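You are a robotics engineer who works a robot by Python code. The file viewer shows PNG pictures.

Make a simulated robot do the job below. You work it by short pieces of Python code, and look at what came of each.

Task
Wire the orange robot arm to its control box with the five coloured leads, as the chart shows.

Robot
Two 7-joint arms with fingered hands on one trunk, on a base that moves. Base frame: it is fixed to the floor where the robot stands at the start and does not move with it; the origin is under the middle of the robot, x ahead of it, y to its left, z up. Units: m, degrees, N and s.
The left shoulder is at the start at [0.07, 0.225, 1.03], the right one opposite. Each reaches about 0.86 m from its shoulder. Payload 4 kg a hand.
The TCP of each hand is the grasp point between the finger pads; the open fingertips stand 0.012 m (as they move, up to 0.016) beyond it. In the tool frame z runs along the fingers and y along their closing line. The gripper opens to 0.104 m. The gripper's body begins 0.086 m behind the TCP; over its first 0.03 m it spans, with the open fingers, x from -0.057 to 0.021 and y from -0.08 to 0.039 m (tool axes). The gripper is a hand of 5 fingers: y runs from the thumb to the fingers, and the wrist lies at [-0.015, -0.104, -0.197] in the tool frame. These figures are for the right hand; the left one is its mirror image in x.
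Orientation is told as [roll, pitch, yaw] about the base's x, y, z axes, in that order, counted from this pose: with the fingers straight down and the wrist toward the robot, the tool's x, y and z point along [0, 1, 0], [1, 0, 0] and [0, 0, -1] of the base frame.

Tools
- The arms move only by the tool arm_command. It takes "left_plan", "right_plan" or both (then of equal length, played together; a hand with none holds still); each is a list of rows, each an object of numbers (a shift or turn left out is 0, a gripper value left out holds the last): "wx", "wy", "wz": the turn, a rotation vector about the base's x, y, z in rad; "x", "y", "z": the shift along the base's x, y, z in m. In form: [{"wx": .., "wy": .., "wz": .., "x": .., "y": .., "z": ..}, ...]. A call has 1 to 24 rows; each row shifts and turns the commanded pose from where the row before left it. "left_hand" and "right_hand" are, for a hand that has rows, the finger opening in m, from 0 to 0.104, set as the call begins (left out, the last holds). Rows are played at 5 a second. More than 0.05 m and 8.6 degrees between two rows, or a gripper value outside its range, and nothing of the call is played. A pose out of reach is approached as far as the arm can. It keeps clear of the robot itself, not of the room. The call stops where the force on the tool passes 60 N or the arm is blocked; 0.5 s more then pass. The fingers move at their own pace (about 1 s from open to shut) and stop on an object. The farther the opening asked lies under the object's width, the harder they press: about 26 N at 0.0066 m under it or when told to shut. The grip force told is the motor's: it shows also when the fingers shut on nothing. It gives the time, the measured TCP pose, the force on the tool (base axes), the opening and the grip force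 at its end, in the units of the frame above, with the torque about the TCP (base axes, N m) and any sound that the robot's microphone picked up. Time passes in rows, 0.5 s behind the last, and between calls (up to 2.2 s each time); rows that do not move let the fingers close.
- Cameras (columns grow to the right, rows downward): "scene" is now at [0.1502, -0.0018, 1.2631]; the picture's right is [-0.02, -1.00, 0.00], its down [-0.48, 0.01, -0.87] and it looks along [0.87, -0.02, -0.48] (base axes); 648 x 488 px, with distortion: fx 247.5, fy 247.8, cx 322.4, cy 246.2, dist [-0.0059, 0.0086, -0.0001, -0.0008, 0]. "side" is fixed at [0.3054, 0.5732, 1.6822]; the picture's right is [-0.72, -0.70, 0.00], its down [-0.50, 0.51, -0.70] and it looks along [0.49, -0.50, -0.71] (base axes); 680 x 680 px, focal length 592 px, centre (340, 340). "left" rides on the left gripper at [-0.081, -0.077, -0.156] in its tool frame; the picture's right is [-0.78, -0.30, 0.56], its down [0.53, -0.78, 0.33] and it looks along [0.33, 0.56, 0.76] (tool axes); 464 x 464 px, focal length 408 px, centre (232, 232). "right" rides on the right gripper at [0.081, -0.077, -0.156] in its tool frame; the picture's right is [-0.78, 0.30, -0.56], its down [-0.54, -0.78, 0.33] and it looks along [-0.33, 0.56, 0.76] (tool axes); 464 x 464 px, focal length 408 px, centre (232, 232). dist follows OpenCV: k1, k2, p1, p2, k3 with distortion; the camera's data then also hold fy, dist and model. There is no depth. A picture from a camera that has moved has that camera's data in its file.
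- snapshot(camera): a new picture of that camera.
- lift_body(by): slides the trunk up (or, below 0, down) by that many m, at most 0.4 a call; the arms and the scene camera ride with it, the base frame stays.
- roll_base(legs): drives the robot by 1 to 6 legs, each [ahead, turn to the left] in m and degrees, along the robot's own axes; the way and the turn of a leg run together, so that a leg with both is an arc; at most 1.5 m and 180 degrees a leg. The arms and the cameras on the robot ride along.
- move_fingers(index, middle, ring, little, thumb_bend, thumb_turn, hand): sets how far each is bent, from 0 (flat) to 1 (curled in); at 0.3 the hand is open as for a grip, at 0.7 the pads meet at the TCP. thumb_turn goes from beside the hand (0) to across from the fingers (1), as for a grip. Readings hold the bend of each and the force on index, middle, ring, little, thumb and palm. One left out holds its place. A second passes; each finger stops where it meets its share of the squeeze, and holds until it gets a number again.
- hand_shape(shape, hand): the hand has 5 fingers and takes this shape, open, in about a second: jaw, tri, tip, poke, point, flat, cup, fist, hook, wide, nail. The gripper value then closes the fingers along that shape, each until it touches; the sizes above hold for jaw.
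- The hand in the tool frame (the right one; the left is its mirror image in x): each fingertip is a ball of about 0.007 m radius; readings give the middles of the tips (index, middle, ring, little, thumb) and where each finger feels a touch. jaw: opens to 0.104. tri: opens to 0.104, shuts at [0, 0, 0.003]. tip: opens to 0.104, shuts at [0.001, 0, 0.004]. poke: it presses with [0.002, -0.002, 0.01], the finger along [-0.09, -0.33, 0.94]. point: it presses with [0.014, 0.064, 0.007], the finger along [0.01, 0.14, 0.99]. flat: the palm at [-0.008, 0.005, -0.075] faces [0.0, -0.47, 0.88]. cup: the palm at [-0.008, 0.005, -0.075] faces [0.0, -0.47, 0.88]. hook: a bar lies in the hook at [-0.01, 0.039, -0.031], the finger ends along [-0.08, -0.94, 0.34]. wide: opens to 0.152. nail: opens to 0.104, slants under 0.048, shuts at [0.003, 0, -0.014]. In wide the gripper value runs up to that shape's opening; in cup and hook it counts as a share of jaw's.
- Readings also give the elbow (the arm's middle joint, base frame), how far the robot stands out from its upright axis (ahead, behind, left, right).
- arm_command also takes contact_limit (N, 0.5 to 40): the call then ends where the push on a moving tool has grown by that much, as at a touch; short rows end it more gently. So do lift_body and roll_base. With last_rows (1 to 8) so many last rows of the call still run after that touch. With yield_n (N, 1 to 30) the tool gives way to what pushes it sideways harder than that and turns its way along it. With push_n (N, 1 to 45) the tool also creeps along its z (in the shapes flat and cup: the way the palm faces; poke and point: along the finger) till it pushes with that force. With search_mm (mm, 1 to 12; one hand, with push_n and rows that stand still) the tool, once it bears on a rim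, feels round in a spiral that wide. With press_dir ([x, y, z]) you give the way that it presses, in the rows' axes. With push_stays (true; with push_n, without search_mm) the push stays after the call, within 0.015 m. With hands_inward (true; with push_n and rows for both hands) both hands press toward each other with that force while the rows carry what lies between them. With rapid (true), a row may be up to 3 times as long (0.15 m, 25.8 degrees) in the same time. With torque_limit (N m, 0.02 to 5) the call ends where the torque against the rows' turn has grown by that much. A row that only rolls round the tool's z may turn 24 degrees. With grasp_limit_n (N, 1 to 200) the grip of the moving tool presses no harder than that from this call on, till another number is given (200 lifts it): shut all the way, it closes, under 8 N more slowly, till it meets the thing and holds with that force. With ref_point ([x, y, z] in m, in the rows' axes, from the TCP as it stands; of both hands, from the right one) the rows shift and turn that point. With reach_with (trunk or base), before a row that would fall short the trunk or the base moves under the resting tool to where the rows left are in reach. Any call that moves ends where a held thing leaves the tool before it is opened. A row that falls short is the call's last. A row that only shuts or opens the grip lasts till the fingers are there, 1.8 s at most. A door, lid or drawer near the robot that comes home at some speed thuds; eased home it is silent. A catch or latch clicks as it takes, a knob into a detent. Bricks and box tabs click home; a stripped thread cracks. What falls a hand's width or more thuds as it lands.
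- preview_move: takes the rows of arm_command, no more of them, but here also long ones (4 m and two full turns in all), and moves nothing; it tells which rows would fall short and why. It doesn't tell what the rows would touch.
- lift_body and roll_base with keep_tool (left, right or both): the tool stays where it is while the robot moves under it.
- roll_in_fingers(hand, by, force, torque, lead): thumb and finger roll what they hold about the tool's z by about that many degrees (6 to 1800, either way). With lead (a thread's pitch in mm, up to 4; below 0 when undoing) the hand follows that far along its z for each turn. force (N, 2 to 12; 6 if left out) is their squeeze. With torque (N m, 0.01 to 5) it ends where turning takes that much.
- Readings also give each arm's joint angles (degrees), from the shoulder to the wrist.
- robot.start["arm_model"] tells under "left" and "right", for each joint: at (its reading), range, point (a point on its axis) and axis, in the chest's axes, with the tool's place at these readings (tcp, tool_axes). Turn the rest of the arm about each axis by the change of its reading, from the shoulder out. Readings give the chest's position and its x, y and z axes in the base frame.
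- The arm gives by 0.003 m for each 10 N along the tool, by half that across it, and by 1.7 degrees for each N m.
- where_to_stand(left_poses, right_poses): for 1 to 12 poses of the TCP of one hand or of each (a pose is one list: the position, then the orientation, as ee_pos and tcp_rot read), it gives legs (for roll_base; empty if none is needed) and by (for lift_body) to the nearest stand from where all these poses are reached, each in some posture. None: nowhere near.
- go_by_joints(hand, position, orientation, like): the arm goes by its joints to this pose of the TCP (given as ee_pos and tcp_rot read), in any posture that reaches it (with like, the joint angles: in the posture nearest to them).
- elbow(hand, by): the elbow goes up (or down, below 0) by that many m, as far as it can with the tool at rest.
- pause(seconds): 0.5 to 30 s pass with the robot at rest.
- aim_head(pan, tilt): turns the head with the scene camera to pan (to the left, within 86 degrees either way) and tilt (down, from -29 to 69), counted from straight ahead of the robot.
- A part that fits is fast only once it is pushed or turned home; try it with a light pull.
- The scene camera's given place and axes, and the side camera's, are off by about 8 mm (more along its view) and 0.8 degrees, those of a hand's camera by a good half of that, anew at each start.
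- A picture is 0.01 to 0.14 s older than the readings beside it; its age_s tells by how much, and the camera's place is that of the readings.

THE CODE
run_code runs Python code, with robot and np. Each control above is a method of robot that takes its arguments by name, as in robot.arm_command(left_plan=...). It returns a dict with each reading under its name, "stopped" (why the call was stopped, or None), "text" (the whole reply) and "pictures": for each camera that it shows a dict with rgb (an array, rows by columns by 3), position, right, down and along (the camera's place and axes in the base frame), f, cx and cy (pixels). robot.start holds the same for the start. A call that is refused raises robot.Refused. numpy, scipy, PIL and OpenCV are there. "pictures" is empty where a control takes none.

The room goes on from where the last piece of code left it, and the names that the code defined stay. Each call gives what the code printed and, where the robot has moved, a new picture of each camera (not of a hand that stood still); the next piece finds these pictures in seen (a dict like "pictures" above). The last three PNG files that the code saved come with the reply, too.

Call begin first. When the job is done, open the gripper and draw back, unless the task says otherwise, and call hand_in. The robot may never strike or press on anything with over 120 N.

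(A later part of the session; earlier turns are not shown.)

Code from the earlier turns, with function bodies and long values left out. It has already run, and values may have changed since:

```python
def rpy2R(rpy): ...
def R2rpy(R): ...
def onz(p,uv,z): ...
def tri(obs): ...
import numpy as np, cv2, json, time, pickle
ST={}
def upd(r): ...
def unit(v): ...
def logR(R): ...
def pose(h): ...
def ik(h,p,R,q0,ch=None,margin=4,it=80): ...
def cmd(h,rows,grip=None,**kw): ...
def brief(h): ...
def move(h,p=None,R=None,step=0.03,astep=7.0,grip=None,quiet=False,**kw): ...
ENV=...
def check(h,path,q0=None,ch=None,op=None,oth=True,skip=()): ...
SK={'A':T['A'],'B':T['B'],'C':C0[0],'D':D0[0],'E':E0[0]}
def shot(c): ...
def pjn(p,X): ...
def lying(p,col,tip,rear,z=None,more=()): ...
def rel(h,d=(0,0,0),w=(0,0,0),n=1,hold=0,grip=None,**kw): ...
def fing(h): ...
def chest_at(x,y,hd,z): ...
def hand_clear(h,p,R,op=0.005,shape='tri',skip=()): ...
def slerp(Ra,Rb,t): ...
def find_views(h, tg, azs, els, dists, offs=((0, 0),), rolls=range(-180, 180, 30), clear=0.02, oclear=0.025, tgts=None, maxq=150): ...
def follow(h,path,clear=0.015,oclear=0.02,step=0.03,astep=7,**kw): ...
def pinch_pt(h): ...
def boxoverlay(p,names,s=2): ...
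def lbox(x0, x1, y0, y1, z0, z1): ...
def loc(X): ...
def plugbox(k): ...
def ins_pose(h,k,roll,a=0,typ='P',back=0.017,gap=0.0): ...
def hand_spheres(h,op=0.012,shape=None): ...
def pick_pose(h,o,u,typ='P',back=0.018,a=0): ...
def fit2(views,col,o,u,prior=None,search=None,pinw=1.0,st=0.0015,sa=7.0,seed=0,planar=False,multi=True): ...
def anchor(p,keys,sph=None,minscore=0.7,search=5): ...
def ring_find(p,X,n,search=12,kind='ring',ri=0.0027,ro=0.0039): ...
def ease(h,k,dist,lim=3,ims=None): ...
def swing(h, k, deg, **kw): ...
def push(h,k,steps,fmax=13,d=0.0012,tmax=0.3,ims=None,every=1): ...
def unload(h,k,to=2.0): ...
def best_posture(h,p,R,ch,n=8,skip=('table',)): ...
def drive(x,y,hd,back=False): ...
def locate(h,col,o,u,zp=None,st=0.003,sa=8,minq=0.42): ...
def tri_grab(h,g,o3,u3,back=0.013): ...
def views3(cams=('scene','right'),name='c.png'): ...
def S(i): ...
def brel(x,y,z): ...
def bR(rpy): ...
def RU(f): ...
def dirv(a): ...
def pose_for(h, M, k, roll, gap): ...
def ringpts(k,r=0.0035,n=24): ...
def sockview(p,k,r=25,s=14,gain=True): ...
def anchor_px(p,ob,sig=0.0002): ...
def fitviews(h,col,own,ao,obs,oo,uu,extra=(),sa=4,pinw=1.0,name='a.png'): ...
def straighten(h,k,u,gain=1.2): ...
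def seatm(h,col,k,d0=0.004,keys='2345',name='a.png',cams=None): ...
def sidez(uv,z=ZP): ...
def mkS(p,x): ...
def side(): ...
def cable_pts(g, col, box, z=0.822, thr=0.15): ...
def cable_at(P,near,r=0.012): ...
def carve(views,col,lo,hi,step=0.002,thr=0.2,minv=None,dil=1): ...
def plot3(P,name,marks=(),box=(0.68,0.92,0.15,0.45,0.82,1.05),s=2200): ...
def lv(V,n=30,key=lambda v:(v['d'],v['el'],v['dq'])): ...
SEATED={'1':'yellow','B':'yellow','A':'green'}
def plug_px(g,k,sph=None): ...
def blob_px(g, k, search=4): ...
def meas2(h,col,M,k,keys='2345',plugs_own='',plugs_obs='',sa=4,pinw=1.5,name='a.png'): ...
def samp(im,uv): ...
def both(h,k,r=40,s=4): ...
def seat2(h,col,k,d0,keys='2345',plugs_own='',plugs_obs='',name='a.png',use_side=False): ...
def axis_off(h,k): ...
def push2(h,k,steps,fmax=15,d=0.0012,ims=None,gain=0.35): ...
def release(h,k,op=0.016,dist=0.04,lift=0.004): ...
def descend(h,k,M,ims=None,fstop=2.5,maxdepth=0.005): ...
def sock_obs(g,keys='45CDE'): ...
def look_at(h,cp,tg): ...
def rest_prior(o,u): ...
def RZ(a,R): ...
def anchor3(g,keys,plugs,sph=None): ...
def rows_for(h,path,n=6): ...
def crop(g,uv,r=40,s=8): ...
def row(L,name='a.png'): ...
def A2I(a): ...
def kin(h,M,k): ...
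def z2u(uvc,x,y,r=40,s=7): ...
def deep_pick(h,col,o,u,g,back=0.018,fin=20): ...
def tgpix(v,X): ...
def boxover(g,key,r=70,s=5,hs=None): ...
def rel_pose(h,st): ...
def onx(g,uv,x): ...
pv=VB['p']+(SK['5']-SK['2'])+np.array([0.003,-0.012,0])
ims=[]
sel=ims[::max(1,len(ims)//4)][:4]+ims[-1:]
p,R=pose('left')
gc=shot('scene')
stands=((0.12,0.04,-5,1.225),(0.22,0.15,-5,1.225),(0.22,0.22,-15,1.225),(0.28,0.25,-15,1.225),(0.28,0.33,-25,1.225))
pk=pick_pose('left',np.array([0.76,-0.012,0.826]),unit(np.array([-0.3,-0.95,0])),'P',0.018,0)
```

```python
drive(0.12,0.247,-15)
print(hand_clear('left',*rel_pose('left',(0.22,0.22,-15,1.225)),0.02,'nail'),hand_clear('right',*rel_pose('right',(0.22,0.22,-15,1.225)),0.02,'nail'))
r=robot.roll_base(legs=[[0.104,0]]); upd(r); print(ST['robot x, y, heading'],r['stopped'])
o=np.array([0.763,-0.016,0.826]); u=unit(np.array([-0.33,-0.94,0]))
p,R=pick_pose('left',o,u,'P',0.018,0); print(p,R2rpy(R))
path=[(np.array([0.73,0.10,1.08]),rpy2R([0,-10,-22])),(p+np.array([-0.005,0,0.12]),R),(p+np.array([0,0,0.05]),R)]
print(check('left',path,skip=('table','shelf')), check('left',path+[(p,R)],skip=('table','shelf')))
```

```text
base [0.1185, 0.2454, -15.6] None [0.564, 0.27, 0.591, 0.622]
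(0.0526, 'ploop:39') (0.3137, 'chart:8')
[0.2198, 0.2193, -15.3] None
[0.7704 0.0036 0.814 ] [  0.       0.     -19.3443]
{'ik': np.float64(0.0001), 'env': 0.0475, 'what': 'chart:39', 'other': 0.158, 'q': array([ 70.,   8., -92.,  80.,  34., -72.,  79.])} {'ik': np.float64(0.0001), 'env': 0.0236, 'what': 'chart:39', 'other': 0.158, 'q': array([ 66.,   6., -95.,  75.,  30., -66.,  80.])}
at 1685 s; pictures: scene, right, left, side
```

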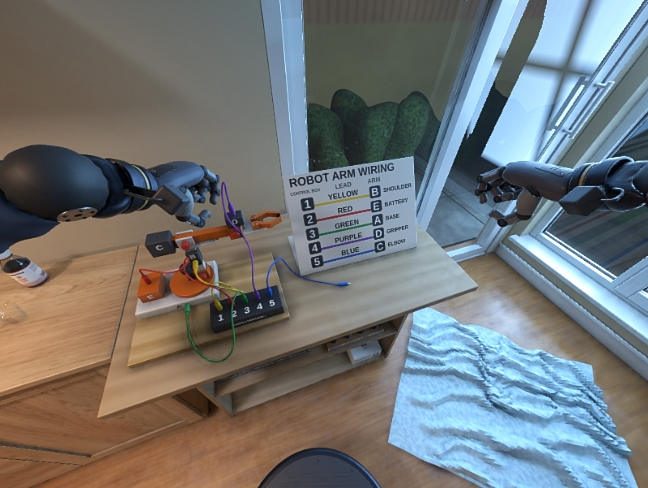

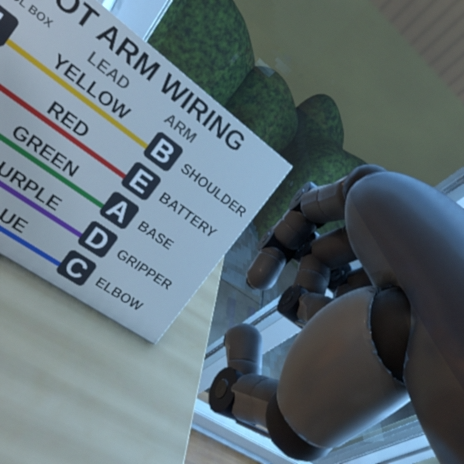

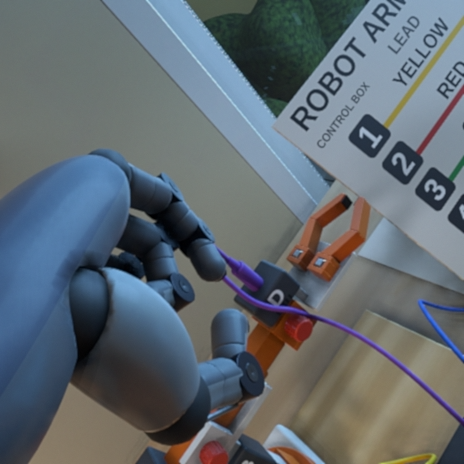

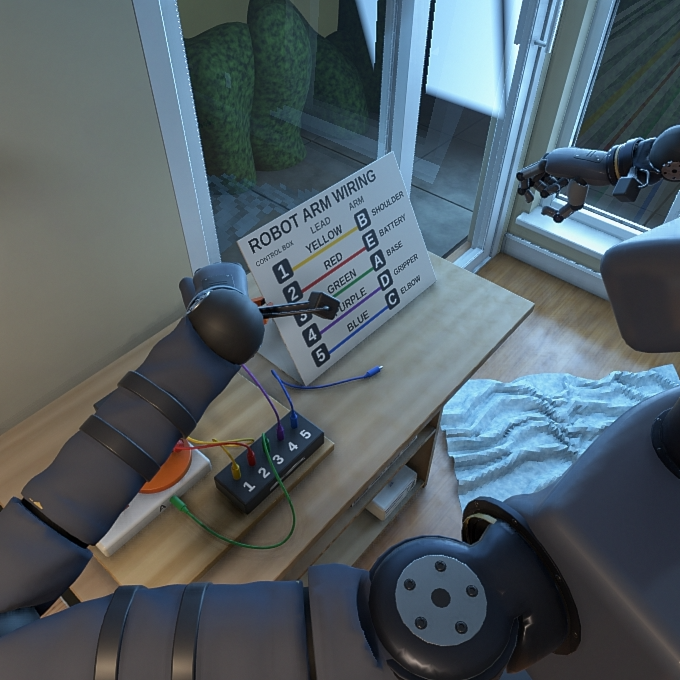

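```python
follow('left',path,grip=0.020)
g=shot('left')
uv=np.array(pjn(g,np.array([o+u*0.009,o-u*0.026]))); print(uv)
row([crop(g,uv.mean(0),60,5)])
```

```text
left pos [0.7682, 0.0044, 0.8646] rot [0.2, -0.1, -19.3] F [-0.1, 0.7, -0.7] open 0.0192 gf 0.1 q [69.8, 7.9, -92.3, 80.3, 34.3, -71.8, 78.8] stop None
[[318.4943 286.6256]
 [263.8265 318.547 ]]
at 1688 s; pictures: scene, left, side, a.png
```

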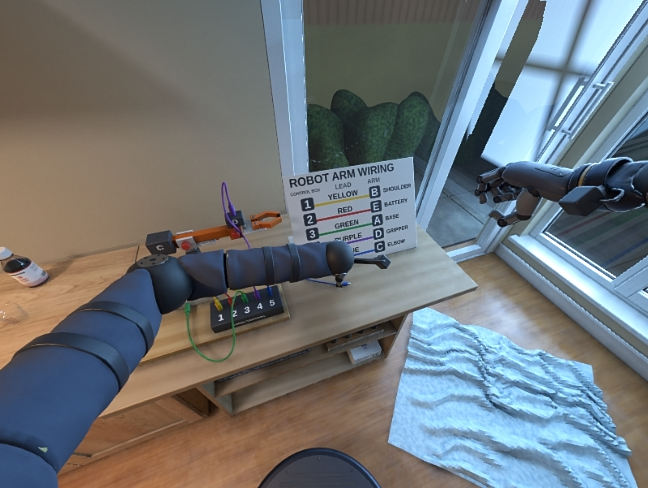

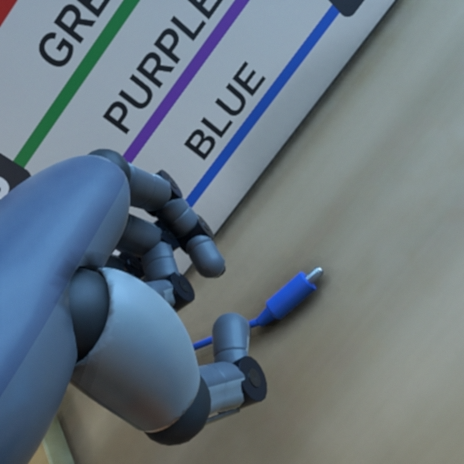

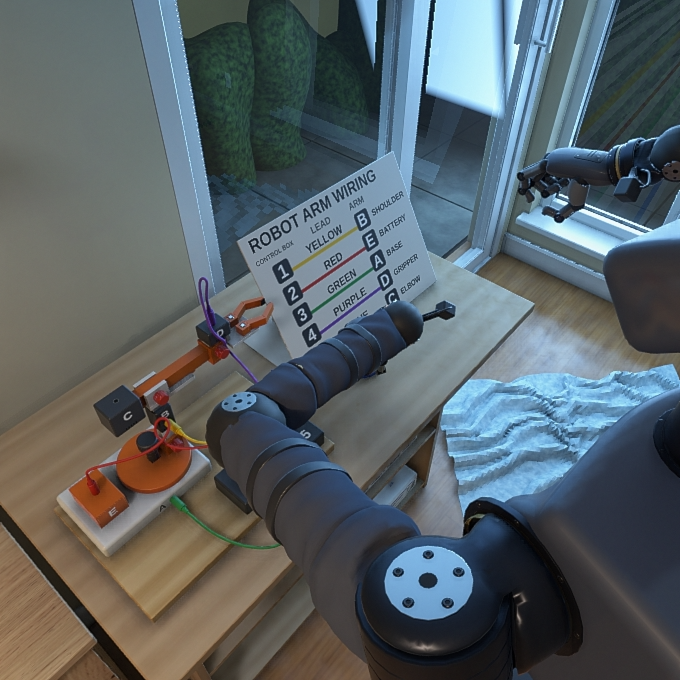

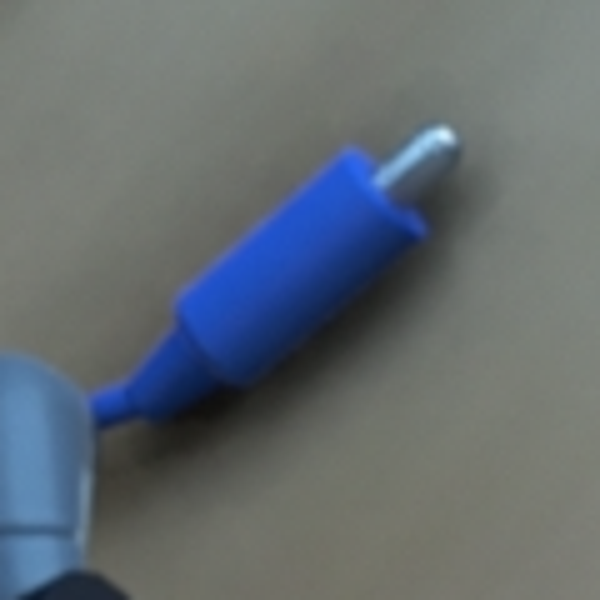

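```python
res=lying(g,'blue',(323,268),(272,312)); o,u=res[0],res[1]; print(o,u)
p,R=pick_pose('left',o,u,'P',0.018,0); print(R2rpy(R),check('left',[(p+np.array([0,0,0.035]),R),(p,R)],skip=('table','shelf')))
move('left',p+np.array([0,0,0.035]),R,step=0.015)
g,o,u=locate('left','blue',o,u)
```

```text
[ 0.7671 -0.0232  0.826 ] [-0.1475 -0.9891  0.    ]
[ 0.      0.     -8.4813] {'ik': np.float64(0.0001), 'env': 0.0194, 'what': 'chart:4', 'other': 0.185, 'q': array([ 65.,   2., -94.,  70.,  29., -73.,  88.])}
left pos [0.7713, -0.0027, 0.8501] rot [-0.1, 0.2, -8.5] F [-0.3, 0.0, -0.2] open 0.0192 gf 0.1 q [67.6, 3.0, -91.4, 74.0, 31.7, -77.1, 86.7] stop None
   err mm 1.3 deg 0.2
plug [ 0.7673 -0.0233  0.826 ] [-0.1614 -0.9869  0.    ] [(154, 0.45)] 0.454
at 1690 s; pictures: scene, left, side, b.png
```

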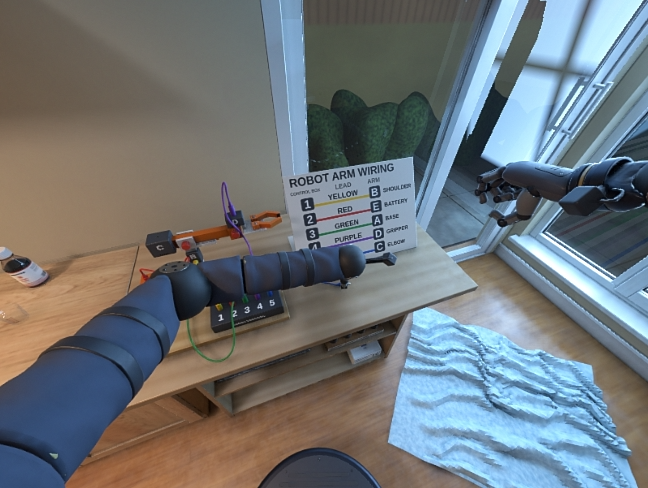

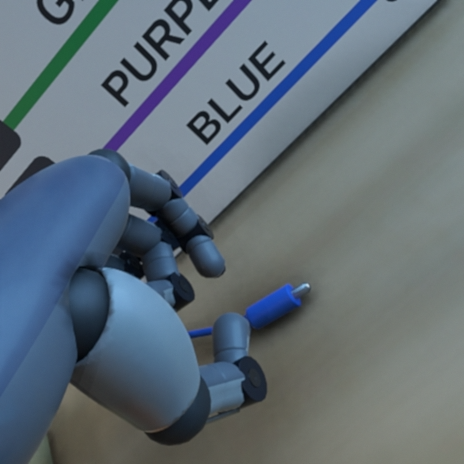

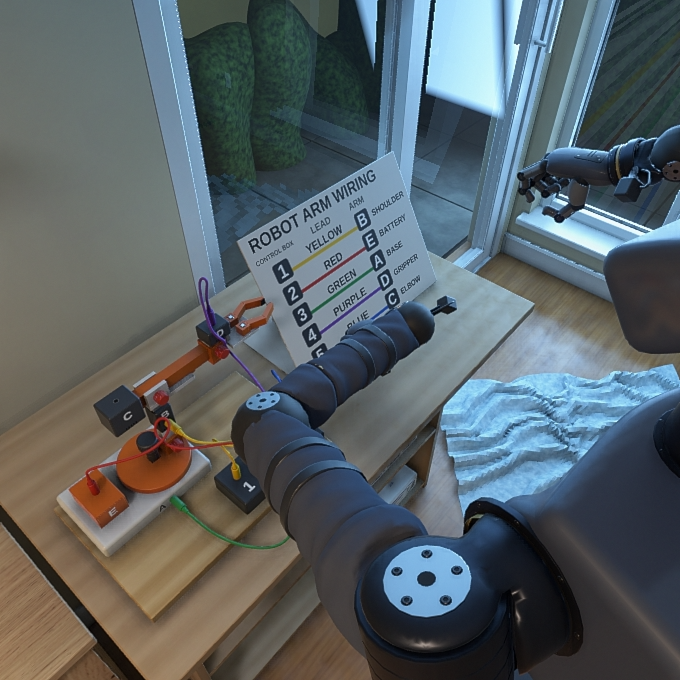

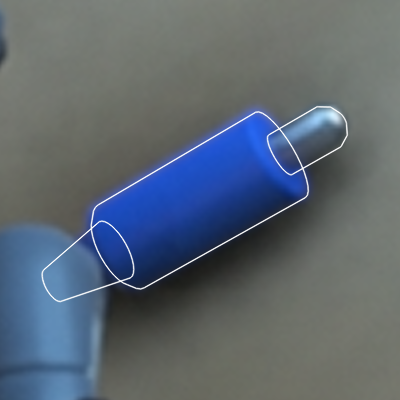

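```python
deep_pick('left','blue',o,u,g,back=0.0185)
M=dict(oo=np.array([-0.0218,-0.0015,-0.0135]),uu=unit(np.array([-1,-0.03,0.04])))
p,R=pose('left')
for roll in (-45,-35):
    pC,RC=pose_for('left',M,'C',roll,0.014); print(pC,R2rpy(RC))
    path=[(np.array([0.745,-0.01,0.94]),R),(np.array([0.725,0.05,1.07]),slerp(R,RC,0.25)),(np.array([0.715,0.18,1.14]),slerp(R,RC,0.55)),(np.array([0.745,0.31,1.13]),slerp(R,RC,0.85)),(np.array([0.81,0.385,1.10]),RC),(pC,RC)]
    print(roll,check('left',path,skip=('table','shelf')))
    for i in range(1,6): print('    ',check('left',path[:i],skip=('table','shelf'))['q'])
```

```text
left pos [0.7722, -0.0035, 0.8141] rot [0.0, -0.5, -9.2] F [-0.6, 0.1, 2.2] open 0.0203 gf 0.1 q [64.1, 1.7, -92.8, 69.3, 28.1, -72.6, 87.0] stop stopped in row 10 (left hand): the force on the tool changed by as much as was asked; the commanded pose now lies on the row's line, as far along as the tool got
  left open 0.0211 gf 0.0 ff [3.8, 0.0, 0.1, 0.0, 0.3, 0.0] F [0.66, 0.72, 3.01] tips [-0.0029, 0.0164, -0.0142] [-0.0029, -0.0177, -0.0151] ['left_touch: [[-0.0067, 0.0126, -0.0075], -, -, -, -]']
  left open 0.0075 gf 5.5 ff [8.9, 0.1, 0.0, 0.0, 4.6, 0.0] F [1.2, 0.01, 3.62] tips [-0.0036, 0.0094, -0.0141] [-0.0023, -0.0123, -0.0166] ['left_touch: [[-0.0046, 0.009, -0.0108], -, -, -, [-0.0035, -0.006, -0.0147]]']
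left pos [0.7727, -0.0053, 0.8127] rot [0.0, -0.7, -9.2] F [0.2, -0.9, 4.6] open 0.0075 gf 6.0 q [63.9, 1.6, -92.8, 69.2, 27.8, -72.5, 87.1] stop None
  left open 0.0075 gf 6.0 ff [8.7, 0.1, 0.1, 0.0, 4.6, 0.0] F [0.88, -0.71, 3.94] tips [-0.0041, 0.0101, -0.0142] [-0.0023, -0.0123, -0.0166] ['left_touch: [[-0.0056, 0.0091, -0.0113], -, -, -, [-0.0028, -0.0066, -0.0161]]']
  left open 0.0058 gf 19.9 ff [23.4, 0.0, 0.0, 0.0, 19.1, 0.0] F [-0.62, -1.13, 3.88] tips [-0.0031, 0.0082, -0.0143] [-0.0037, -0.012, -0.0163] ['left_touch: [[-0.0041, 0.0045, -0.0138], -, -, -, [-0.0034, -0.008, -0.0158]]']
  left open 0.0056 gf 19.6 ff [17.7, 0.1, 0.0, 0.1, 17.7, 0.1] F [-0.3, -0.17, 0.01] tips [-0.0031, 0.0082, -0.0143] [-0.0042, -0.0112, -0.0165] ['left_touch: [[-0.0037, 0.0046, -0.014], -, -, -, [-0.0045, -0.0067, -0.0157]]']
[0.8733 0.4135 1.0875] [  87.7094   -1.7167 -135.    ]
-45 {'ik': np.float64(0.0244), 'env': 0.0322, 'what': 'C:8', 'other': 0.126, 'q': array([ -60.,  115.,   22.,   78., -144.,  -73.,  145.])}
     [ 74.   3. -86.  84.  36. -89.  86.]
     [ 88.  17. -90. 116.  29. -93.  74.]
     [  99.   54. -102.  142.    8.  -60.   49.]
     [  73.   93.  -89.  130. -150.  -19.  158.]
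     [ -42.  104.   12.   98. -153.  -60.  147.]
[0.8751 0.4153 1.0875] [  87.7094   -1.7167 -125.    ]
-35 {'ik': np.float64(0.0346), 'env': 0.0318, 'what': 'C:7', 'other': 0.126, 'q': array([ 117.,   77., -145.,   89., -151.,  -55.,  148.])}
     [ 74.   3. -86.  84.  36. -89.  86.]
     [ 89.  15. -90. 114.  31. -96.  73.]
     [ 100.   48. -101.  142.   13.  -72.   50.]
     [ 106.   94. -121.  136. -102.   -8.  109.]
     [ 124.   89. -145.  106. -162.  -42.  152.]
at 1702 s; pictures: scene, left, side
```

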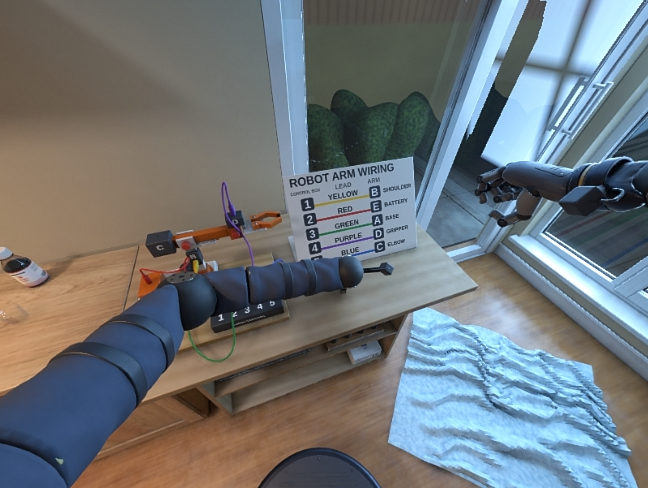

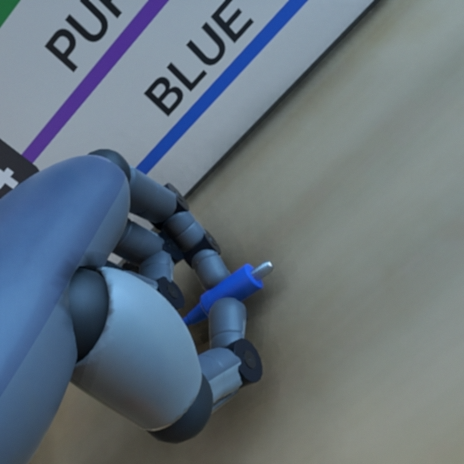

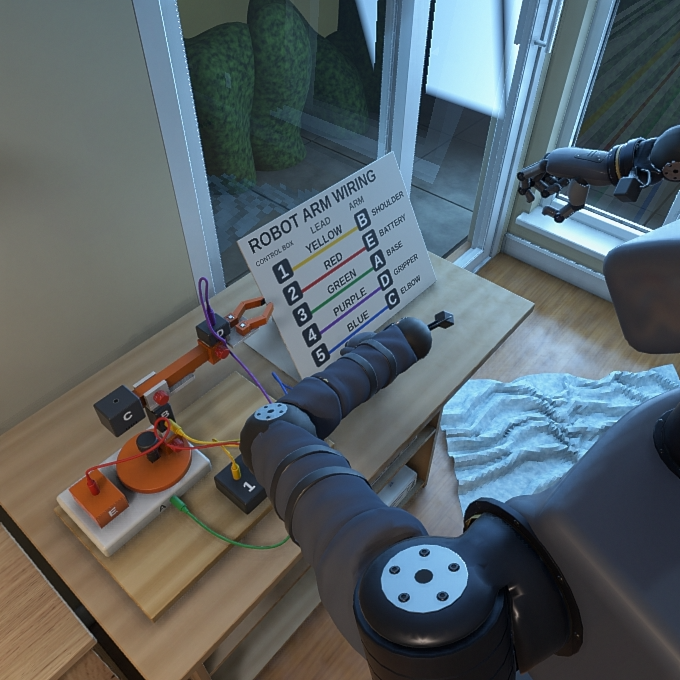

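```python
import time
q0=np.array(ST['left_joint angles']); chx=chest_at(*ST['robot x, y, heading'],ST['chest position'][2])
res=ik('left',*pose('left'),q0,chx); print(type(res),[np.shape(x) for x in res])
rng=np.array([j['range'] for j in robot.start['arm_model']['left']['joints']]) if 'joints' in robot.start['arm_model']['left'] else None
print(robot.start['arm_model']['left'].keys() if isinstance(robot.start['arm_model']['left'],dict) else type(robot.start['arm_model']['left']))
print(rng)
t0=time.time(); ik('left',pose('left')[0]+0.02,pose('left')[1],q0,chx); print(time.time()-t0)
```

```text
<class 'tuple'> [(7,), ()]
dict_keys(['at', 'range', 'point', 'axis', 'slides', 'tcp', 'tool_axes'])
None
0.004202842712402344
at 1702 s; pictures: none, as the robot has not moved
```

```python
rng=np.array(robot.start['arm_model']['left']['range']); print(rng.tolist())
def track(h,path,chx,n=8):
    p,R=pose(h); q=np.array(ST[h+'_joint angles'],float); Q=[q]; err=0
    for p2,R2 in path:
        for i in range(1,n+1):
            q,e=ik(h,p+(p2-p)*i/n,slerp(R,R2,i/n),q,chx); Q.append(np.array(q)); err=max(err,e)
        p,R=p2,R2
    return np.array(Q),err
pC,RC=pose_for('left',M,'C',-42,0.014)
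W=[np.array([0.75,-0.01,0.94]),np.array([0.745,0.04,1.07]),np.array([0.745,0.17,1.14]),np.array([0.765,0.31,1.135]),np.array([0.82,0.385,1.10])]
rs=np.random.RandomState(1); out=[]; t0=time.time()
while time.time()-t0<45:
    f1,f2,f3=np.sort(rs.uniform(0.1,1.0,3)); g1,g2,g3=np.sort(rs.uniform(0.1,1.0,3)); pi=rs.uniform(-25,15)
    O=[[0,0,-15],[88*f1,pi*0.6,-9-123*g1],[88*f2,pi,-9-123*g2],[88*f3,pi*0.5,-9-123*g3]]
    path=[(w,rpy2R(o_)) for w,o_ in zip(W,O)]+[(W[4],RC),(pC,RC)]
    Q,err=track('left',path,chx,5)
    if err>0.002: continue
    mar=np.min(np.minimum(Q-rng[:,0],rng[:,1]-Q)); dq=np.abs(np.diff(Q,axis=0)).max()
    out.append((dq-0.5*min(mar,20),dq,mar,np.round(O).tolist(),np.round(Q[-1]).tolist(),path))
out.sort(key=lambda x:x[0]); print(len(out))
for x in out[:6]: print(np.round(x[:3],1),x[3],x[4],check('left',x[5],skip=('table','shelf')))
```

```text
[[-66.0, 170.0], [-23.0, 147.0], [-147.0, 147.0], [2.0, 144.0], [-164.0, 164.0], [-115.0, 115.0], [-172.0, 172.0]]
55
Traceback (most recent call last):
  File "code314", line 21, in <module>
    for x in out[:6]: print(np.round(x[:3],1),x[3],x[4],check('left',x[5],skip=('table','shelf')))
                                                        ~~~~~^^^^^^^^^^^^^^^^^^^^^^^^^^^^^^^^^^^^
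  File "code314", line 5, in track
    for i in range(1,n+1):
                     ~^~
TypeError: unsupported operand type(s) for +: 'NoneType' and 'int'
at 1702 s; pictures: none, as the robot has not moved
```

```python
import gc,types,dis,io
qtrack=track
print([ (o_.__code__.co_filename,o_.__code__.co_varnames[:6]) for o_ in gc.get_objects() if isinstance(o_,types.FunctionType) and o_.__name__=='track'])
users=[n for n,v in list(globals().items()) if isinstance(v,types.FunctionType) and v.__code__.co_filename.startswith('code') and 'track' in v.__code__.co_names]; print(users)
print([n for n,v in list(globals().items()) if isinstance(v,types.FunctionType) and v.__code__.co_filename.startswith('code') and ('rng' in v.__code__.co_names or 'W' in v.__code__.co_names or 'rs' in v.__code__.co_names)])
print(' | '.join('%s %s'%(i.opname.replace('LOAD_','L').replace('STORE_','S').replace('FAST','F'),i.argrepr) for i in dis.get_instructions(check))[:4500])
```

```text
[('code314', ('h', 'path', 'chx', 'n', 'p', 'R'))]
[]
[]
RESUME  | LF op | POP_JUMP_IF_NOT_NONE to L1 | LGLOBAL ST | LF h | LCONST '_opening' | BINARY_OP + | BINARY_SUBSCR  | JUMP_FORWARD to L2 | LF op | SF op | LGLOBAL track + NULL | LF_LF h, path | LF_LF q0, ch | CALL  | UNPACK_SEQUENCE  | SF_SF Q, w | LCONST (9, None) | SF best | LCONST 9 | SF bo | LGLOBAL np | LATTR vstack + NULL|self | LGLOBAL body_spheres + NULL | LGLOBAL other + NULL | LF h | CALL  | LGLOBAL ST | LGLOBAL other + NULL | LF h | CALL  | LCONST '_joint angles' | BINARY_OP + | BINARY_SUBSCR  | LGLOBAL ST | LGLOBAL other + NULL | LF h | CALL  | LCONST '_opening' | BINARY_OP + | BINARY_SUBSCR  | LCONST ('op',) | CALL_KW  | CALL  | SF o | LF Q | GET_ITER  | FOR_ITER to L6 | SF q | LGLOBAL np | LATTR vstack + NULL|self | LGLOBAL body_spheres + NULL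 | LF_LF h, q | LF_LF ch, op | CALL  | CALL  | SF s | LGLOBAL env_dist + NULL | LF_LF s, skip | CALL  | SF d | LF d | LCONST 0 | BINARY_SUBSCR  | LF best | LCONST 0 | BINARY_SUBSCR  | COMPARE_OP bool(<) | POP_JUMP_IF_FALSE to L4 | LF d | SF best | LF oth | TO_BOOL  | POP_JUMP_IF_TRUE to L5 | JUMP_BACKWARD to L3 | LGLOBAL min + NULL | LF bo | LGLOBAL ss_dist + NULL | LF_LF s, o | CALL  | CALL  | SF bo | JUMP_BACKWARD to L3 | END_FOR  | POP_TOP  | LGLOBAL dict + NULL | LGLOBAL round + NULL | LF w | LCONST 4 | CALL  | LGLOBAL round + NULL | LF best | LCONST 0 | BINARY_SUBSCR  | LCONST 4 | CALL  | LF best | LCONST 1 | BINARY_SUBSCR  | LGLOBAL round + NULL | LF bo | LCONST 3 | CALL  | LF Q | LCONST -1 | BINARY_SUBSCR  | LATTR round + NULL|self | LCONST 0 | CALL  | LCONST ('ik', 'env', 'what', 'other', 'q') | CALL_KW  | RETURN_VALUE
at 1702 s; pictures: none, as the robot has not moved
```

```python
def track(h,path,q0=None,ch=None):
    p,R=pose(h); q=np.array(ST[h+'_joint angles'] if q0 is None else q0,float); Q=[]; w=0.0
    for p2,R2 in path:
        if p2 is None: p2=p
        if R2 is None: R2=R
        n=int(max(1,np.ceil(np.linalg.norm(p2-p)/0.02),np.ceil(np.degrees(np.linalg.norm(logR(R2@R.T)))/6)))
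        for i in range(1,n+1):
            q,e=ik(h,p+(p2-p)*i/n,slerp(R,R2,i/n),q,ch); Q.append(np.array(q)); w=max(w,e)
        p,R=p2,R2
    return Q,w
for x in out[:8]: print(np.round(x[:3],1),x[3],x[4],check('left',x[5],skip=('table','shelf')))
```

```text
[ 8.3 14.3 12.1] [[0.0, 0.0, -15.0], [54.0, -1.0, -87.0], [73.0, -1.0, -121.0], [88.0, -1.0, -129.0]] [76.0, 78.0, -94.0, 82.0, 9.0, 61.0, -18.0] {'ik': np.float64(0.0002), 'env': 0.0321, 'what': 'C:7', 'other': 0.135, 'q': array([ 78.,  78., -97.,  82.,  10.,  62., -18.])}
[ 9.5 13.   7. ] [[0.0, 0.0, -15.0], [55.0, -7.0, -99.0], [68.0, -12.0, -105.0], [77.0, -6.0, -117.0]] [91.0, 77.0, -112.0, 82.0, 15.0, 62.0, -21.0] {'ik': np.float64(0.0003), 'env': 0.0321, 'what': 'C:7', 'other': 0.135, 'q': array([  92.,   77., -115.,   82.,   15.,   62.,  -22.])}
[17.3 21.   7.4] [[0.0, 0.0, -15.0], [10.0, -12.0, -40.0], [58.0, -20.0, -98.0], [82.0, -10.0, -132.0]] [49.0, 76.0, -61.0, 82.0, -1.0, 61.0, -10.0] {'ik': np.float64(0.0002), 'env': 0.0321, 'what': 'C:7', 'other': 0.135, 'q': array([ 47.,  76., -58.,  82.,  -2.,  61., -10.])}
[23.2 26.7  6.9] [[0.0, 0.0, -15.0], [34.0, -14.0, -69.0], [38.0, -24.0, -78.0], [81.0, -12.0, -125.0]] [54.0, 77.0, -67.0, 82.0, 1.0, 61.0, -12.0] {'ik': np.float64(0.0002), 'env': 0.0321, 'what': 'C:7', 'other': 0.135, 'q': array([ 38.,  75., -46.,  82.,  -7.,  61.,  -6.])}
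[25.  30.   9.8] [[0.0, 0.0, -15.0], [34.0, -14.0, -31.0], [64.0, -23.0, -118.0], [85.0, -12.0, -120.0]] [22.0, 65.0, -17.0, 82.0, -26.0, 64.0, 6.0] {'ik': np.float64(0.0003), 'env': 0.0321, 'what': 'C:7', 'other': 0.131, 'q': array([ 22.,  65., -17.,  82., -26.,  65.,   6.])}
[26.3 28.3  4. ] [[0.0, 0.0, -15.0], [24.0, -9.0, -86.0], [29.0, -15.0, -115.0], [68.0, -8.0, -129.0]] [19.0, 60.0, -8.0, 82.0, 145.0, -67.0, -168.0] {'ik': np.float64(0.0002), 'env': 0.0321, 'what': 'C:7', 'other': 0.135, 'q': array([  19.,   60.,   -7.,   82.,  145.,  -68., -168.])}
[29.2 31.2  4. ] [[0.0, 0.0, -15.0], [10.0, 7.0, -83.0], [27.0, 12.0, -126.0], [58.0, 6.0, -126.0]] [19.0, 60.0, -8.0, 82.0, 145.0, -67.0, -168.0] {'ik': np.float64(0.0003), 'env': 0.0321, 'what': 'C:7', 'other': 0.135, 'q': array([  19.,   60.,   -7.,   82.,  145.,  -68., -168.])}
[29.5 31.5  4. ] [[0.0, 0.0, -15.0], [30.0, -12.0, -90.0], [43.0, -20.0, -95.0], [80.0, -10.0, -128.0]] [112.0, 73.0, -142.0, 82.0, 26.0, 64.0, -29.0] {'ik': np.float64(0.0002), 'env': 0.0321, 'what': 'C:7', 'other': 0.135, 'q': array([ 112.,   73., -142.,   82.,   26.,   65.,  -29.])}
at 1702 s; pictures: none, as the robot has not moved
```

```python
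path=out[0][5]
for pp,R_ in path[:3]:
    move('left',pp,R_,step=0.011,astep=4,quiet=True); fing('left'); brief('left')
```

```text
left open 0.0051 gf 19.8 ff [18.2, 0.0, 0.0, 0.0, 18.1, 0.0] F [-0.3, -0.17, 0.01] tips [-0.0031, 0.0082, -0.0143] [-0.0046, -0.011, -0.015] ['left_touch: [[-0.0039, 0.0053, -0.0136], -, -, -, [-0.0034, -0.0079, -0.0153]]']
left pos [0.75, -0.0096, 0.9401] rot [0.1, 0.0, -14.6] F [0.1, 0.3, 0.0] open 0.0051 gf 19.8 q [74.5, 5.5, -86.3, 85.3, 37.9, -84.7, 81.5] stop None
  left open 0.0051 gf 20.3 ff [18.1, 0.0, 0.0, 0.1, 18.0, 0.1] F [-0.3, -0.17, 0.01] tips [-0.0031, 0.0082, -0.0143] [-0.003, -0.011, -0.0149] ['left_touch: [[-0.0029, 0.0045, -0.0138], -, -, -, [-0.0024, -0.0071, -0.0156]]']
left pos [0.7465, 0.0403, 1.0707] rot [53.7, -0.6, -86.9] F [-0.5, 0.1, 0.3] open 0.0051 gf 20.3 q [99.5, 20.7, -104.7, 116.9, 27.6, -65.9, 27.9] stop None
  left open 0.0051 gf 20.3 ff [18.2, 0.0, 0.0, 0.0, 18.0, 0.1] F [-0.3, -0.17, 0.01] tips [-0.0031, 0.0082, -0.0143] [-0.003, -0.011, -0.0149] ['left_touch: [[-0.0041, 0.0039, -0.0139], -, -, -, [-0.0031, -0.0072, -0.0148]]']
left pos [0.7441, 0.1721, 1.1389] rot [73.3, -1.0, -121.5] F [0.1, 0.4, 0.3] open 0.0051 gf 20.3 q [109.6, 64.2, -115.7, 131.4, 9.6, -10.6, 4.8] stop None
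at 1713 s; pictures: scene, left, side
```

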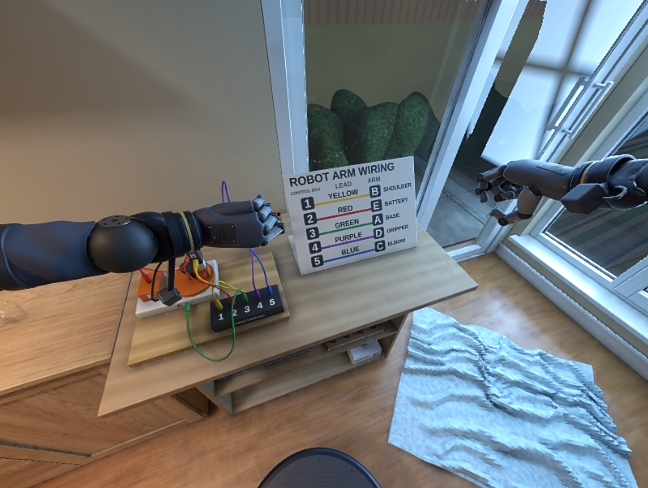

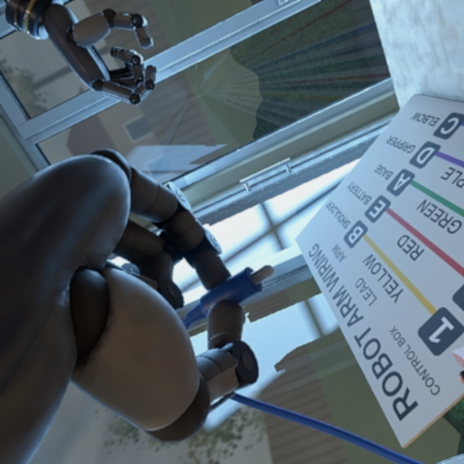

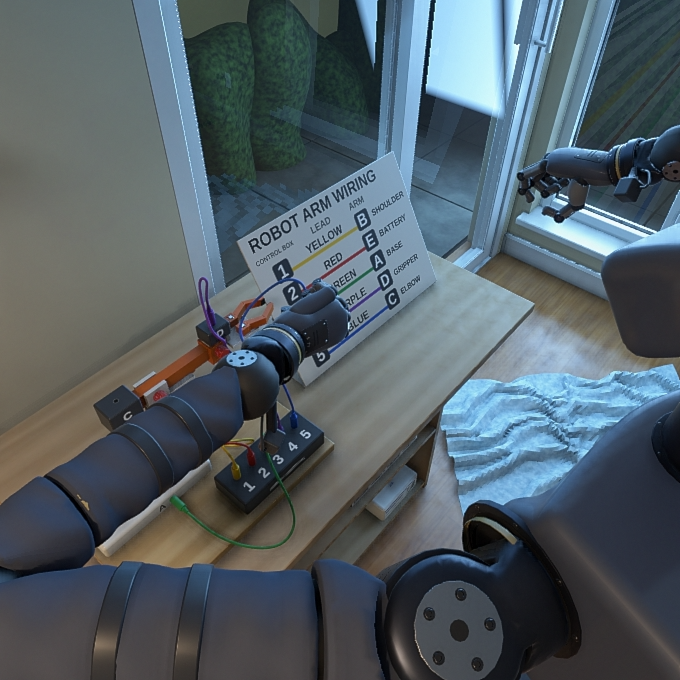

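```python
wp=[(np.array([0.745,0.31,1.14]),path[3][1])]
c=check('left',wp+path[4:],skip=('table','shelf')); print(c)
move('left',*wp[0],step=0.008,astep=3,quiet=True); fing('left'); brief('left')
```

```text
{'ik': np.float64(0.0001), 'env': 0.0321, 'what': 'C:7', 'other': 0.326, 'q': array([  88.,   78., -108.,   82.,   13.,   62.,  -20.])}
  left open 0.0051 gf 19.9 ff [18.1, 0.0, 0.0, 0.0, 18.1, 0.1] F [-0.3, -0.17, 0.01] tips [-0.0031, 0.0082, -0.0143] [-0.003, -0.011, -0.0149] ['left_touch: [[-0.004, 0.0045, -0.0137], -, -, -, [-0.003, -0.007, -0.0152]]']
left pos [0.7462, 0.3102, 1.1404] rot [87.7, -0.7, -129.0] F [-0.1, -0.5, -0.6] open 0.0051 gf 19.9 q [90.0, 91.6, -102.4, 124.7, 9.2, 28.2, -17.2] stop None
at 1717 s; pictures: scene, left, side
```

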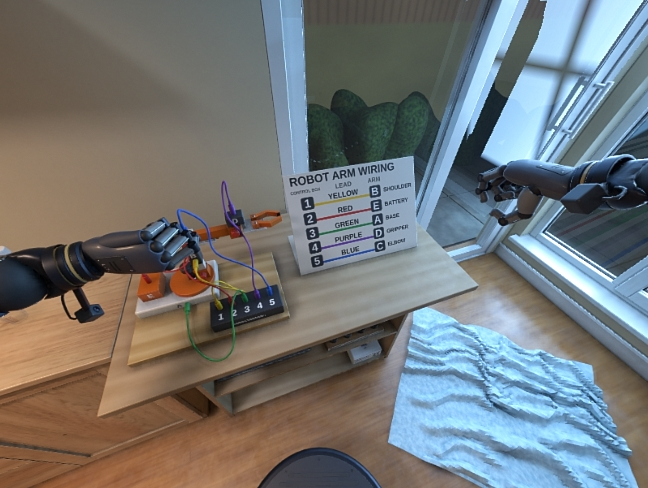

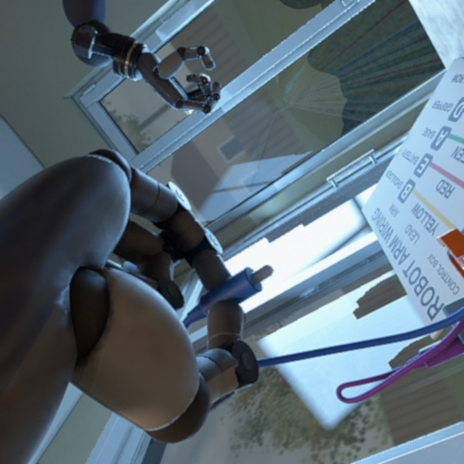

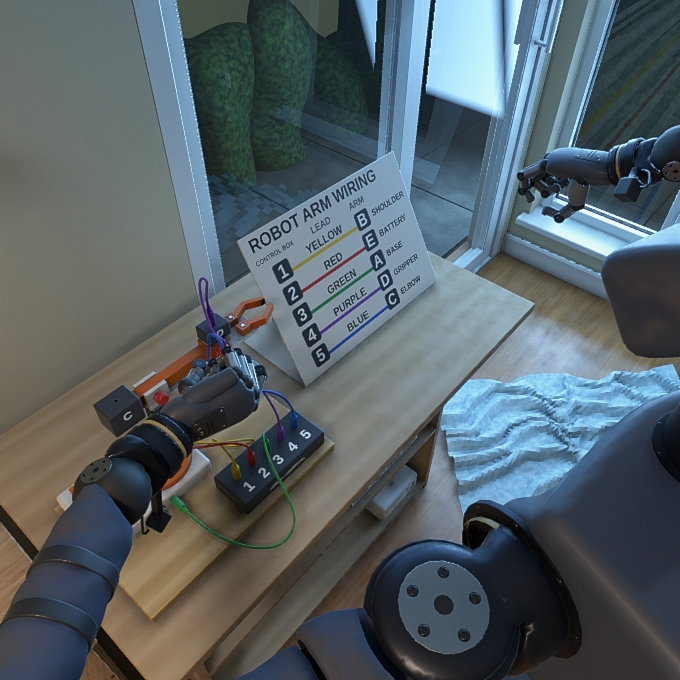

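```python
move('left',np.array([0.815,0.38,1.105]),RC,step=0.007,astep=3,quiet=True); fing('left')
move('left',pC+np.array([0,0,0.002]),RC,step=0.005); 
cmd('left',[{}]*3); fing('left')
tg=SK['C']+np.array([0,0,0.015])
V3=find_views('right',tg,azs=[-110,-125,-140,-155],els=[8,14],dists=[0.27],offs=((0,0),(-15,-15),(-18,0),(0,-18)),clear=0.03,oclear=0.035)
lv(V3,n=24)
```

```text
left open 0.0053 gf 20.1 ff [18.9, 0.1, 0.1, 0.0, 18.5, 0.0] F [-0.3, -0.17, 0.01] tips [-0.0031, 0.0082, -0.0143] [-0.003, -0.011, -0.0149] ['left_touch: [[-0.0028, 0.0041, -0.0139], -, -, -, [-0.0031, -0.0071, -0.015]]']
left pos [0.8746, 0.414, 1.0903] rot [87.7, -2.0, -132.2] F [0.0, 0.5, -0.1] open 0.0053 gf 20.4 q [83.2, 78.1, -102.1, 81.8, 11.0, 61.7, -18.0] stop None
   err mm 1.0 deg 0.3
  left open 0.0053 gf 19.8 ff [19.0, 0.1, 0.1, 0.1, 18.5, 0.0] F [-0.29, -0.21, -0.47] tips [-0.0031, 0.0082, -0.0143] [-0.003, -0.011, -0.0149] ['left_touch: [[-0.0035, 0.0039, -0.0135], -, -, -, [-0.0028, -0.0073, -0.0151]]']
20 -125 8 0.27 -150 (-15, -15) 80 [0.814 0.351 1.166] [ 84.   2. -91.  91.   8. -22. -37.]
41 -140 8 0.27 -90 (-18, 0) 81 [0.824 0.345 1.127] [ 73.   1. -78.  87.  27. -22. -12.]
21 -125 8 0.27 -150 (-18, 0) 82 [0.791 0.376 1.129] [  95.   -1. -101.   88.   39.  -11.  -57.]
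22 -125 8 0.27 -120 (-18, 0) 82 [0.82  0.358 1.137] [ 101.   -1. -108.   80.   61.    6.  -43.]
55 -155 8 0.27 -60 (-15, -15) 84 [0.811 0.296 1.071] [ 59.  -2. -73.  96.  -5. -57.  35.]
40 -140 8 0.27 -120 (-15, -15) 84 [0.826 0.329 1.153] [ 78.  -2. -83.  92.   7. -43. -15.]
1 -110 8 0.27 -180 (-18, 0) 84 [0.781 0.364 1.106] [  98.    1. -111.   85.    8.    6.  -57.]
57 -155 8 0.27 -60 (0, -18) 85 [0.8   0.307 1.026] [ 61.  -4. -73.  91.  14. -58.  27.]
56 -155 8 0.27 -60 (-18, 0) 86 [0.812 0.335 1.102] [ 56.  -3. -70.  93.  -8. -39.  30.]
19 -125 8 0.27 -180 (-18, 0) 86 [0.769 0.388 1.106] [  93.   -3. -104.   93.   19.  -22.  -66.]
18 -125 8 0.27 -180 (-15, -15) 87 [0.774 0.376 1.154] [ 86.  -0. -98.  95. -10. -26. -47.]
59 -155 8 0.27 0 (0, -18) 87 [0.761 0.377 0.981] [ 37.  -6. -63.  87.   9. -34.  63.]
53 -155 8 0.27 -90 (-15, -15) 87 [0.812 0.309 1.118] [ 71.  -6. -80.  94.  -2. -62.  16.]
24 -125 8 0.27 90 (-15, -15) 88 [0.734 0.383 1.027] [ 29.  -6. -53.  86.  54. -30.  93.]
39 -140 8 0.27 -150 (-15, -15) 88 [0.797 0.366 1.166] [ 85.  -7. -92.  94.   1. -48. -29.]
4 -110 8 0.27 120 (-15, -15) 89 [0.74  0.361 1.074] [ 33.  -8. -45.  84.  77. -47. 103.]
42 -140 8 0.27 60 (0, -18) 89 [0.73  0.417 1.028] [ 32.  -8. -62.  80.  45.  -9.  78.]
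54 -155 8 0.27 -90 (0, -18) 89 [0.811 0.298 1.071] [ 72.  -8. -79.  89.  14. -68.  10.]
23 -125 8 0.27 60 (0, -18) 90 [0.737 0.383 1.028] [ 34.  -9. -50.  72. 100. -33.  22.]
25 -125 8 0.27 90 (0, -18) 90 [0.731 0.395 1.074] [ 30.  -9. -54.  81.  89. -20.  61.]
52 -155 8 0.27 -120 (-15, -15) 93 [0.802 0.342 1.153] [ 81. -12. -88.  91.   1. -66.  -3.]
5 -110 8 0.27 120 (0, -18) 93 [0.757 0.363 1.119] [ 31. -12. -42.  80.  89. -36.  91.]
61 -155 8 0.27 30 (0, -18) 94 [0.743 0.42  0.994] [ 26. -12. -58.  83.   1. -22.  84.]
3 -110 8 0.27 -150 (-18, 0) 94 [0.806 0.359 1.129] [ 108.   -4. -121.   76.   43.   24.  -49.]
at 1724 s; pictures: scene, left, side
```

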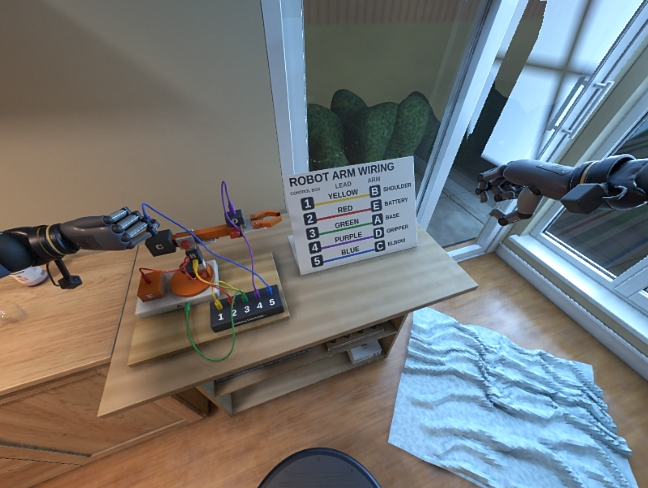

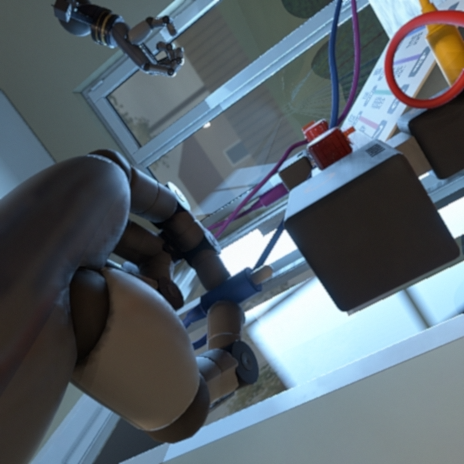

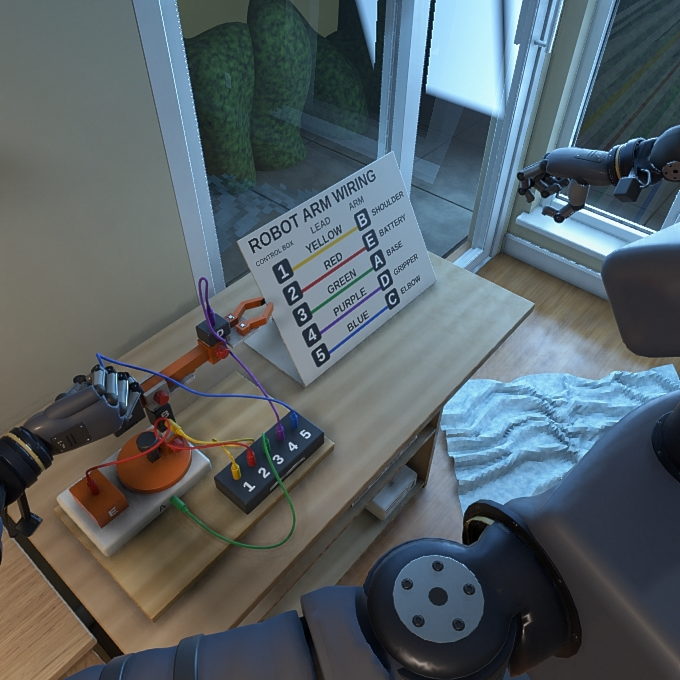

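```python
def segbox(a,b,r=0.012):
    a=np.array(a,float); b=np.array(b,float); d=unit(b-a); e=unit(np.cross(d,[0,0,1])); f=np.cross(d,e)
    return ((a+b)/2,np.array([np.linalg.norm(b-a)/2,r,r]),np.column_stack([d,e,f]))
gs=side(); gc=shot('scene')
pts=[tri([(gs,a),(gc,b)]) for a,b in (((98,356),(143,205)),((190,391),(212,248)),((275,399),(258,274)))]
for x in pts: print(x)
ENV['bcord']=segbox([0.756,0.204,0.92],[0.86,0.39,1.10],0.02)
V3=find_views('right',tg,azs=[-140,-155,-170],els=[8,14],dists=[0.29],offs=((0,0),(-15,-15),(-18,0),(0,-18)),clear=0.03,oclear=0.04)
lv(V3,n=20)
```

```text
(array([0.8604, 0.4239, 1.1317]), [[0.4, 1.9], [0.2, -1.2]])
(array([0.8386, 0.3277, 0.9993]), [[0.3, 0.8], [0.1, -0.5]])
(array([0.763 , 0.2303, 0.9583]), [[0.5, 1.3], [0.1, -0.9]])
10 -140 8 0.29 -90 (-18, 0) 78 [0.809 0.332 1.13 ] [ 72.   3. -77.  92.  27. -25. -12.]
9 -140 8 0.29 -90 (-15, -15) 78 [0.828 0.287 1.121] [ 68.   3. -74.  95.  13. -41.  -2.]
6 -140 8 0.29 -120 (-15, -15) 81 [0.81  0.316 1.155] [ 77.   0. -82.  97.   7. -46. -16.]
7 -140 8 0.29 -120 (-18, 0) 82 [0.789 0.359 1.14 ] [ 79.  -0. -83.  94.  26. -33. -30.]
33 -155 8 0.29 -60 (-15, -15) 83 [0.793 0.287 1.074] [ 58.  -0. -73. 101.  -5. -60.  35.]
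8 -140 8 0.29 -120 (0, -18) 84 [0.828 0.289 1.12 ] [ 79.  -3. -83.  92.  17. -57. -19.]
34 -155 8 0.29 -60 (-18, 0) 85 [0.794 0.326 1.105] [ 55.  -1. -70.  98.  -8. -42.  30.]
31 -155 8 0.29 -90 (-15, -15) 85 [0.794 0.301 1.121] [ 71.  -4. -80.  99.  -2. -66.  15.]
32 -155 8 0.29 -90 (-18, 0) 86 [0.787 0.349 1.13 ] [ 69.  -4. -78.  97.   2. -48.   8.]
3 -140 8 0.29 -150 (-15, -15) 86 [0.782 0.353 1.169] [ 84.  -4. -91.  99.   1. -50. -30.]
4 -140 8 0.29 -150 (-18, 0) 87 [0.766 0.384 1.132] [ 85.  -5. -91.  96.  21. -41. -46.]
11 -140 8 0.29 60 (0, -18) 87 [0.715 0.404 1.031] [ 29.  -6. -61.  86.  42. -12.  79.]
5 -140 8 0.29 -150 (0, -18) 89 [0.81  0.318 1.153] [ 86.  -8. -92.  94.   7. -63. -29.]
0 -140 8 0.29 -180 (-15, -15) 91 [0.75  0.389 1.157] [  88.   -9. -101.   99.   -5.  -54.  -46.]
35 -155 8 0.29 30 (0, -18) 91 [0.725 0.411 0.997] [ 24. -10. -59.  88.  -1. -25.  85.]
29 -155 8 0.29 -120 (-15, -15) 92 [0.784 0.334 1.155] [ 81. -10. -88.  96.   1. -70.  -3.]
48 -170 8 0.29 -60 (-15, -15) 92 [0.76  0.31  1.074] [ 63. -10. -83.  98. -14. -84.  49.]
1 -140 8 0.29 -180 (-18, 0) 92 [0.747 0.401 1.109] [  89.  -10. -100.   97.   16.  -49.  -61.]
50 -170 8 0.29 -60 (0, -18) 92 [0.753 0.324 1.029] [ 62. -11. -80.  95.   2. -80.  45.]
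30 -155 8 0.29 -120 (0, -18) 94 [0.794 0.303 1.12 ] [ 82. -13. -87.  91.  12. -78.  -5.]
at 1724 s; pictures: none, as the robot has not moved
```

```python
v=V3[32]; print(R2rpy(v['R']))
p,R=pose('right')
path=[(np.array([0.72,0.05,1.19]),slerp(R,v['R'],0.55)),(v['p']+np.array([-0.04,-0.06,0.04]),v['R']),(v['p'],v['R'])]
c=check('right',path); print(c)
if c['ik']<0.003 and c['env']>0.025 and c['other']>0.03:
    follow('right',path,step=0.02)
    M=meas2('left','blue',M,'C','C','','',sa=4); fing('left')
```

```text
[-63.1346 -22.831   82.4586]
{'ik': np.float64(0.0), 'env': 0.0583, 'what': 'bcord:12', 'other': 0.051, 'q': array([ 66.,  -5., -76.,  97.,   2., -49.,   5.])}
right pos [0.7876, 0.35, 1.1295] rot [-63.0, -22.6, 82.6] F [0.4, -0.3, -0.3] open 0.019 gf 0.1 q [69.5, -4.0, -79.2, 96.9, 1.7, -48.4, 9.7] stop None
   marks left []
   marks right [('C', [-0.2, -0.6], 22)]
   anchor right [ 0.1 -0.2  0.1] [-0.   -0.01 -0.03]
plug world [0.8658 0.4246 1.0702] [-0.0445  0.039  -0.9982] tip [0.8654 0.425  1.0612] | tool [-0.02   -0.0018 -0.0136] [-0.9993 -0.0336 -0.0174] [(135, 0.55), (47, 0.71)] 0.586 [[0.5, 0.3], [0.0, 0.0]]
   tip-socket mm [ 1.58  0.74 17.94] depth -17.9 lateral 1.7 tilt 3.4
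  left open 0.0053 gf 19.9 ff [19.0, 0.1, 0.1, 0.0, 18.5, 0.0] F [-0.27, -0.66, -0.35] tips [-0.0031, 0.0082, -0.0143] [-0.003, -0.011, -0.0149] ['left_touch: [[-0.0024, 0.0037, -0.0141], -, -, -, [-0.0025, -0.0074, -0.0148]]']
at 1732 s; pictures: scene, right, side, a.png
```

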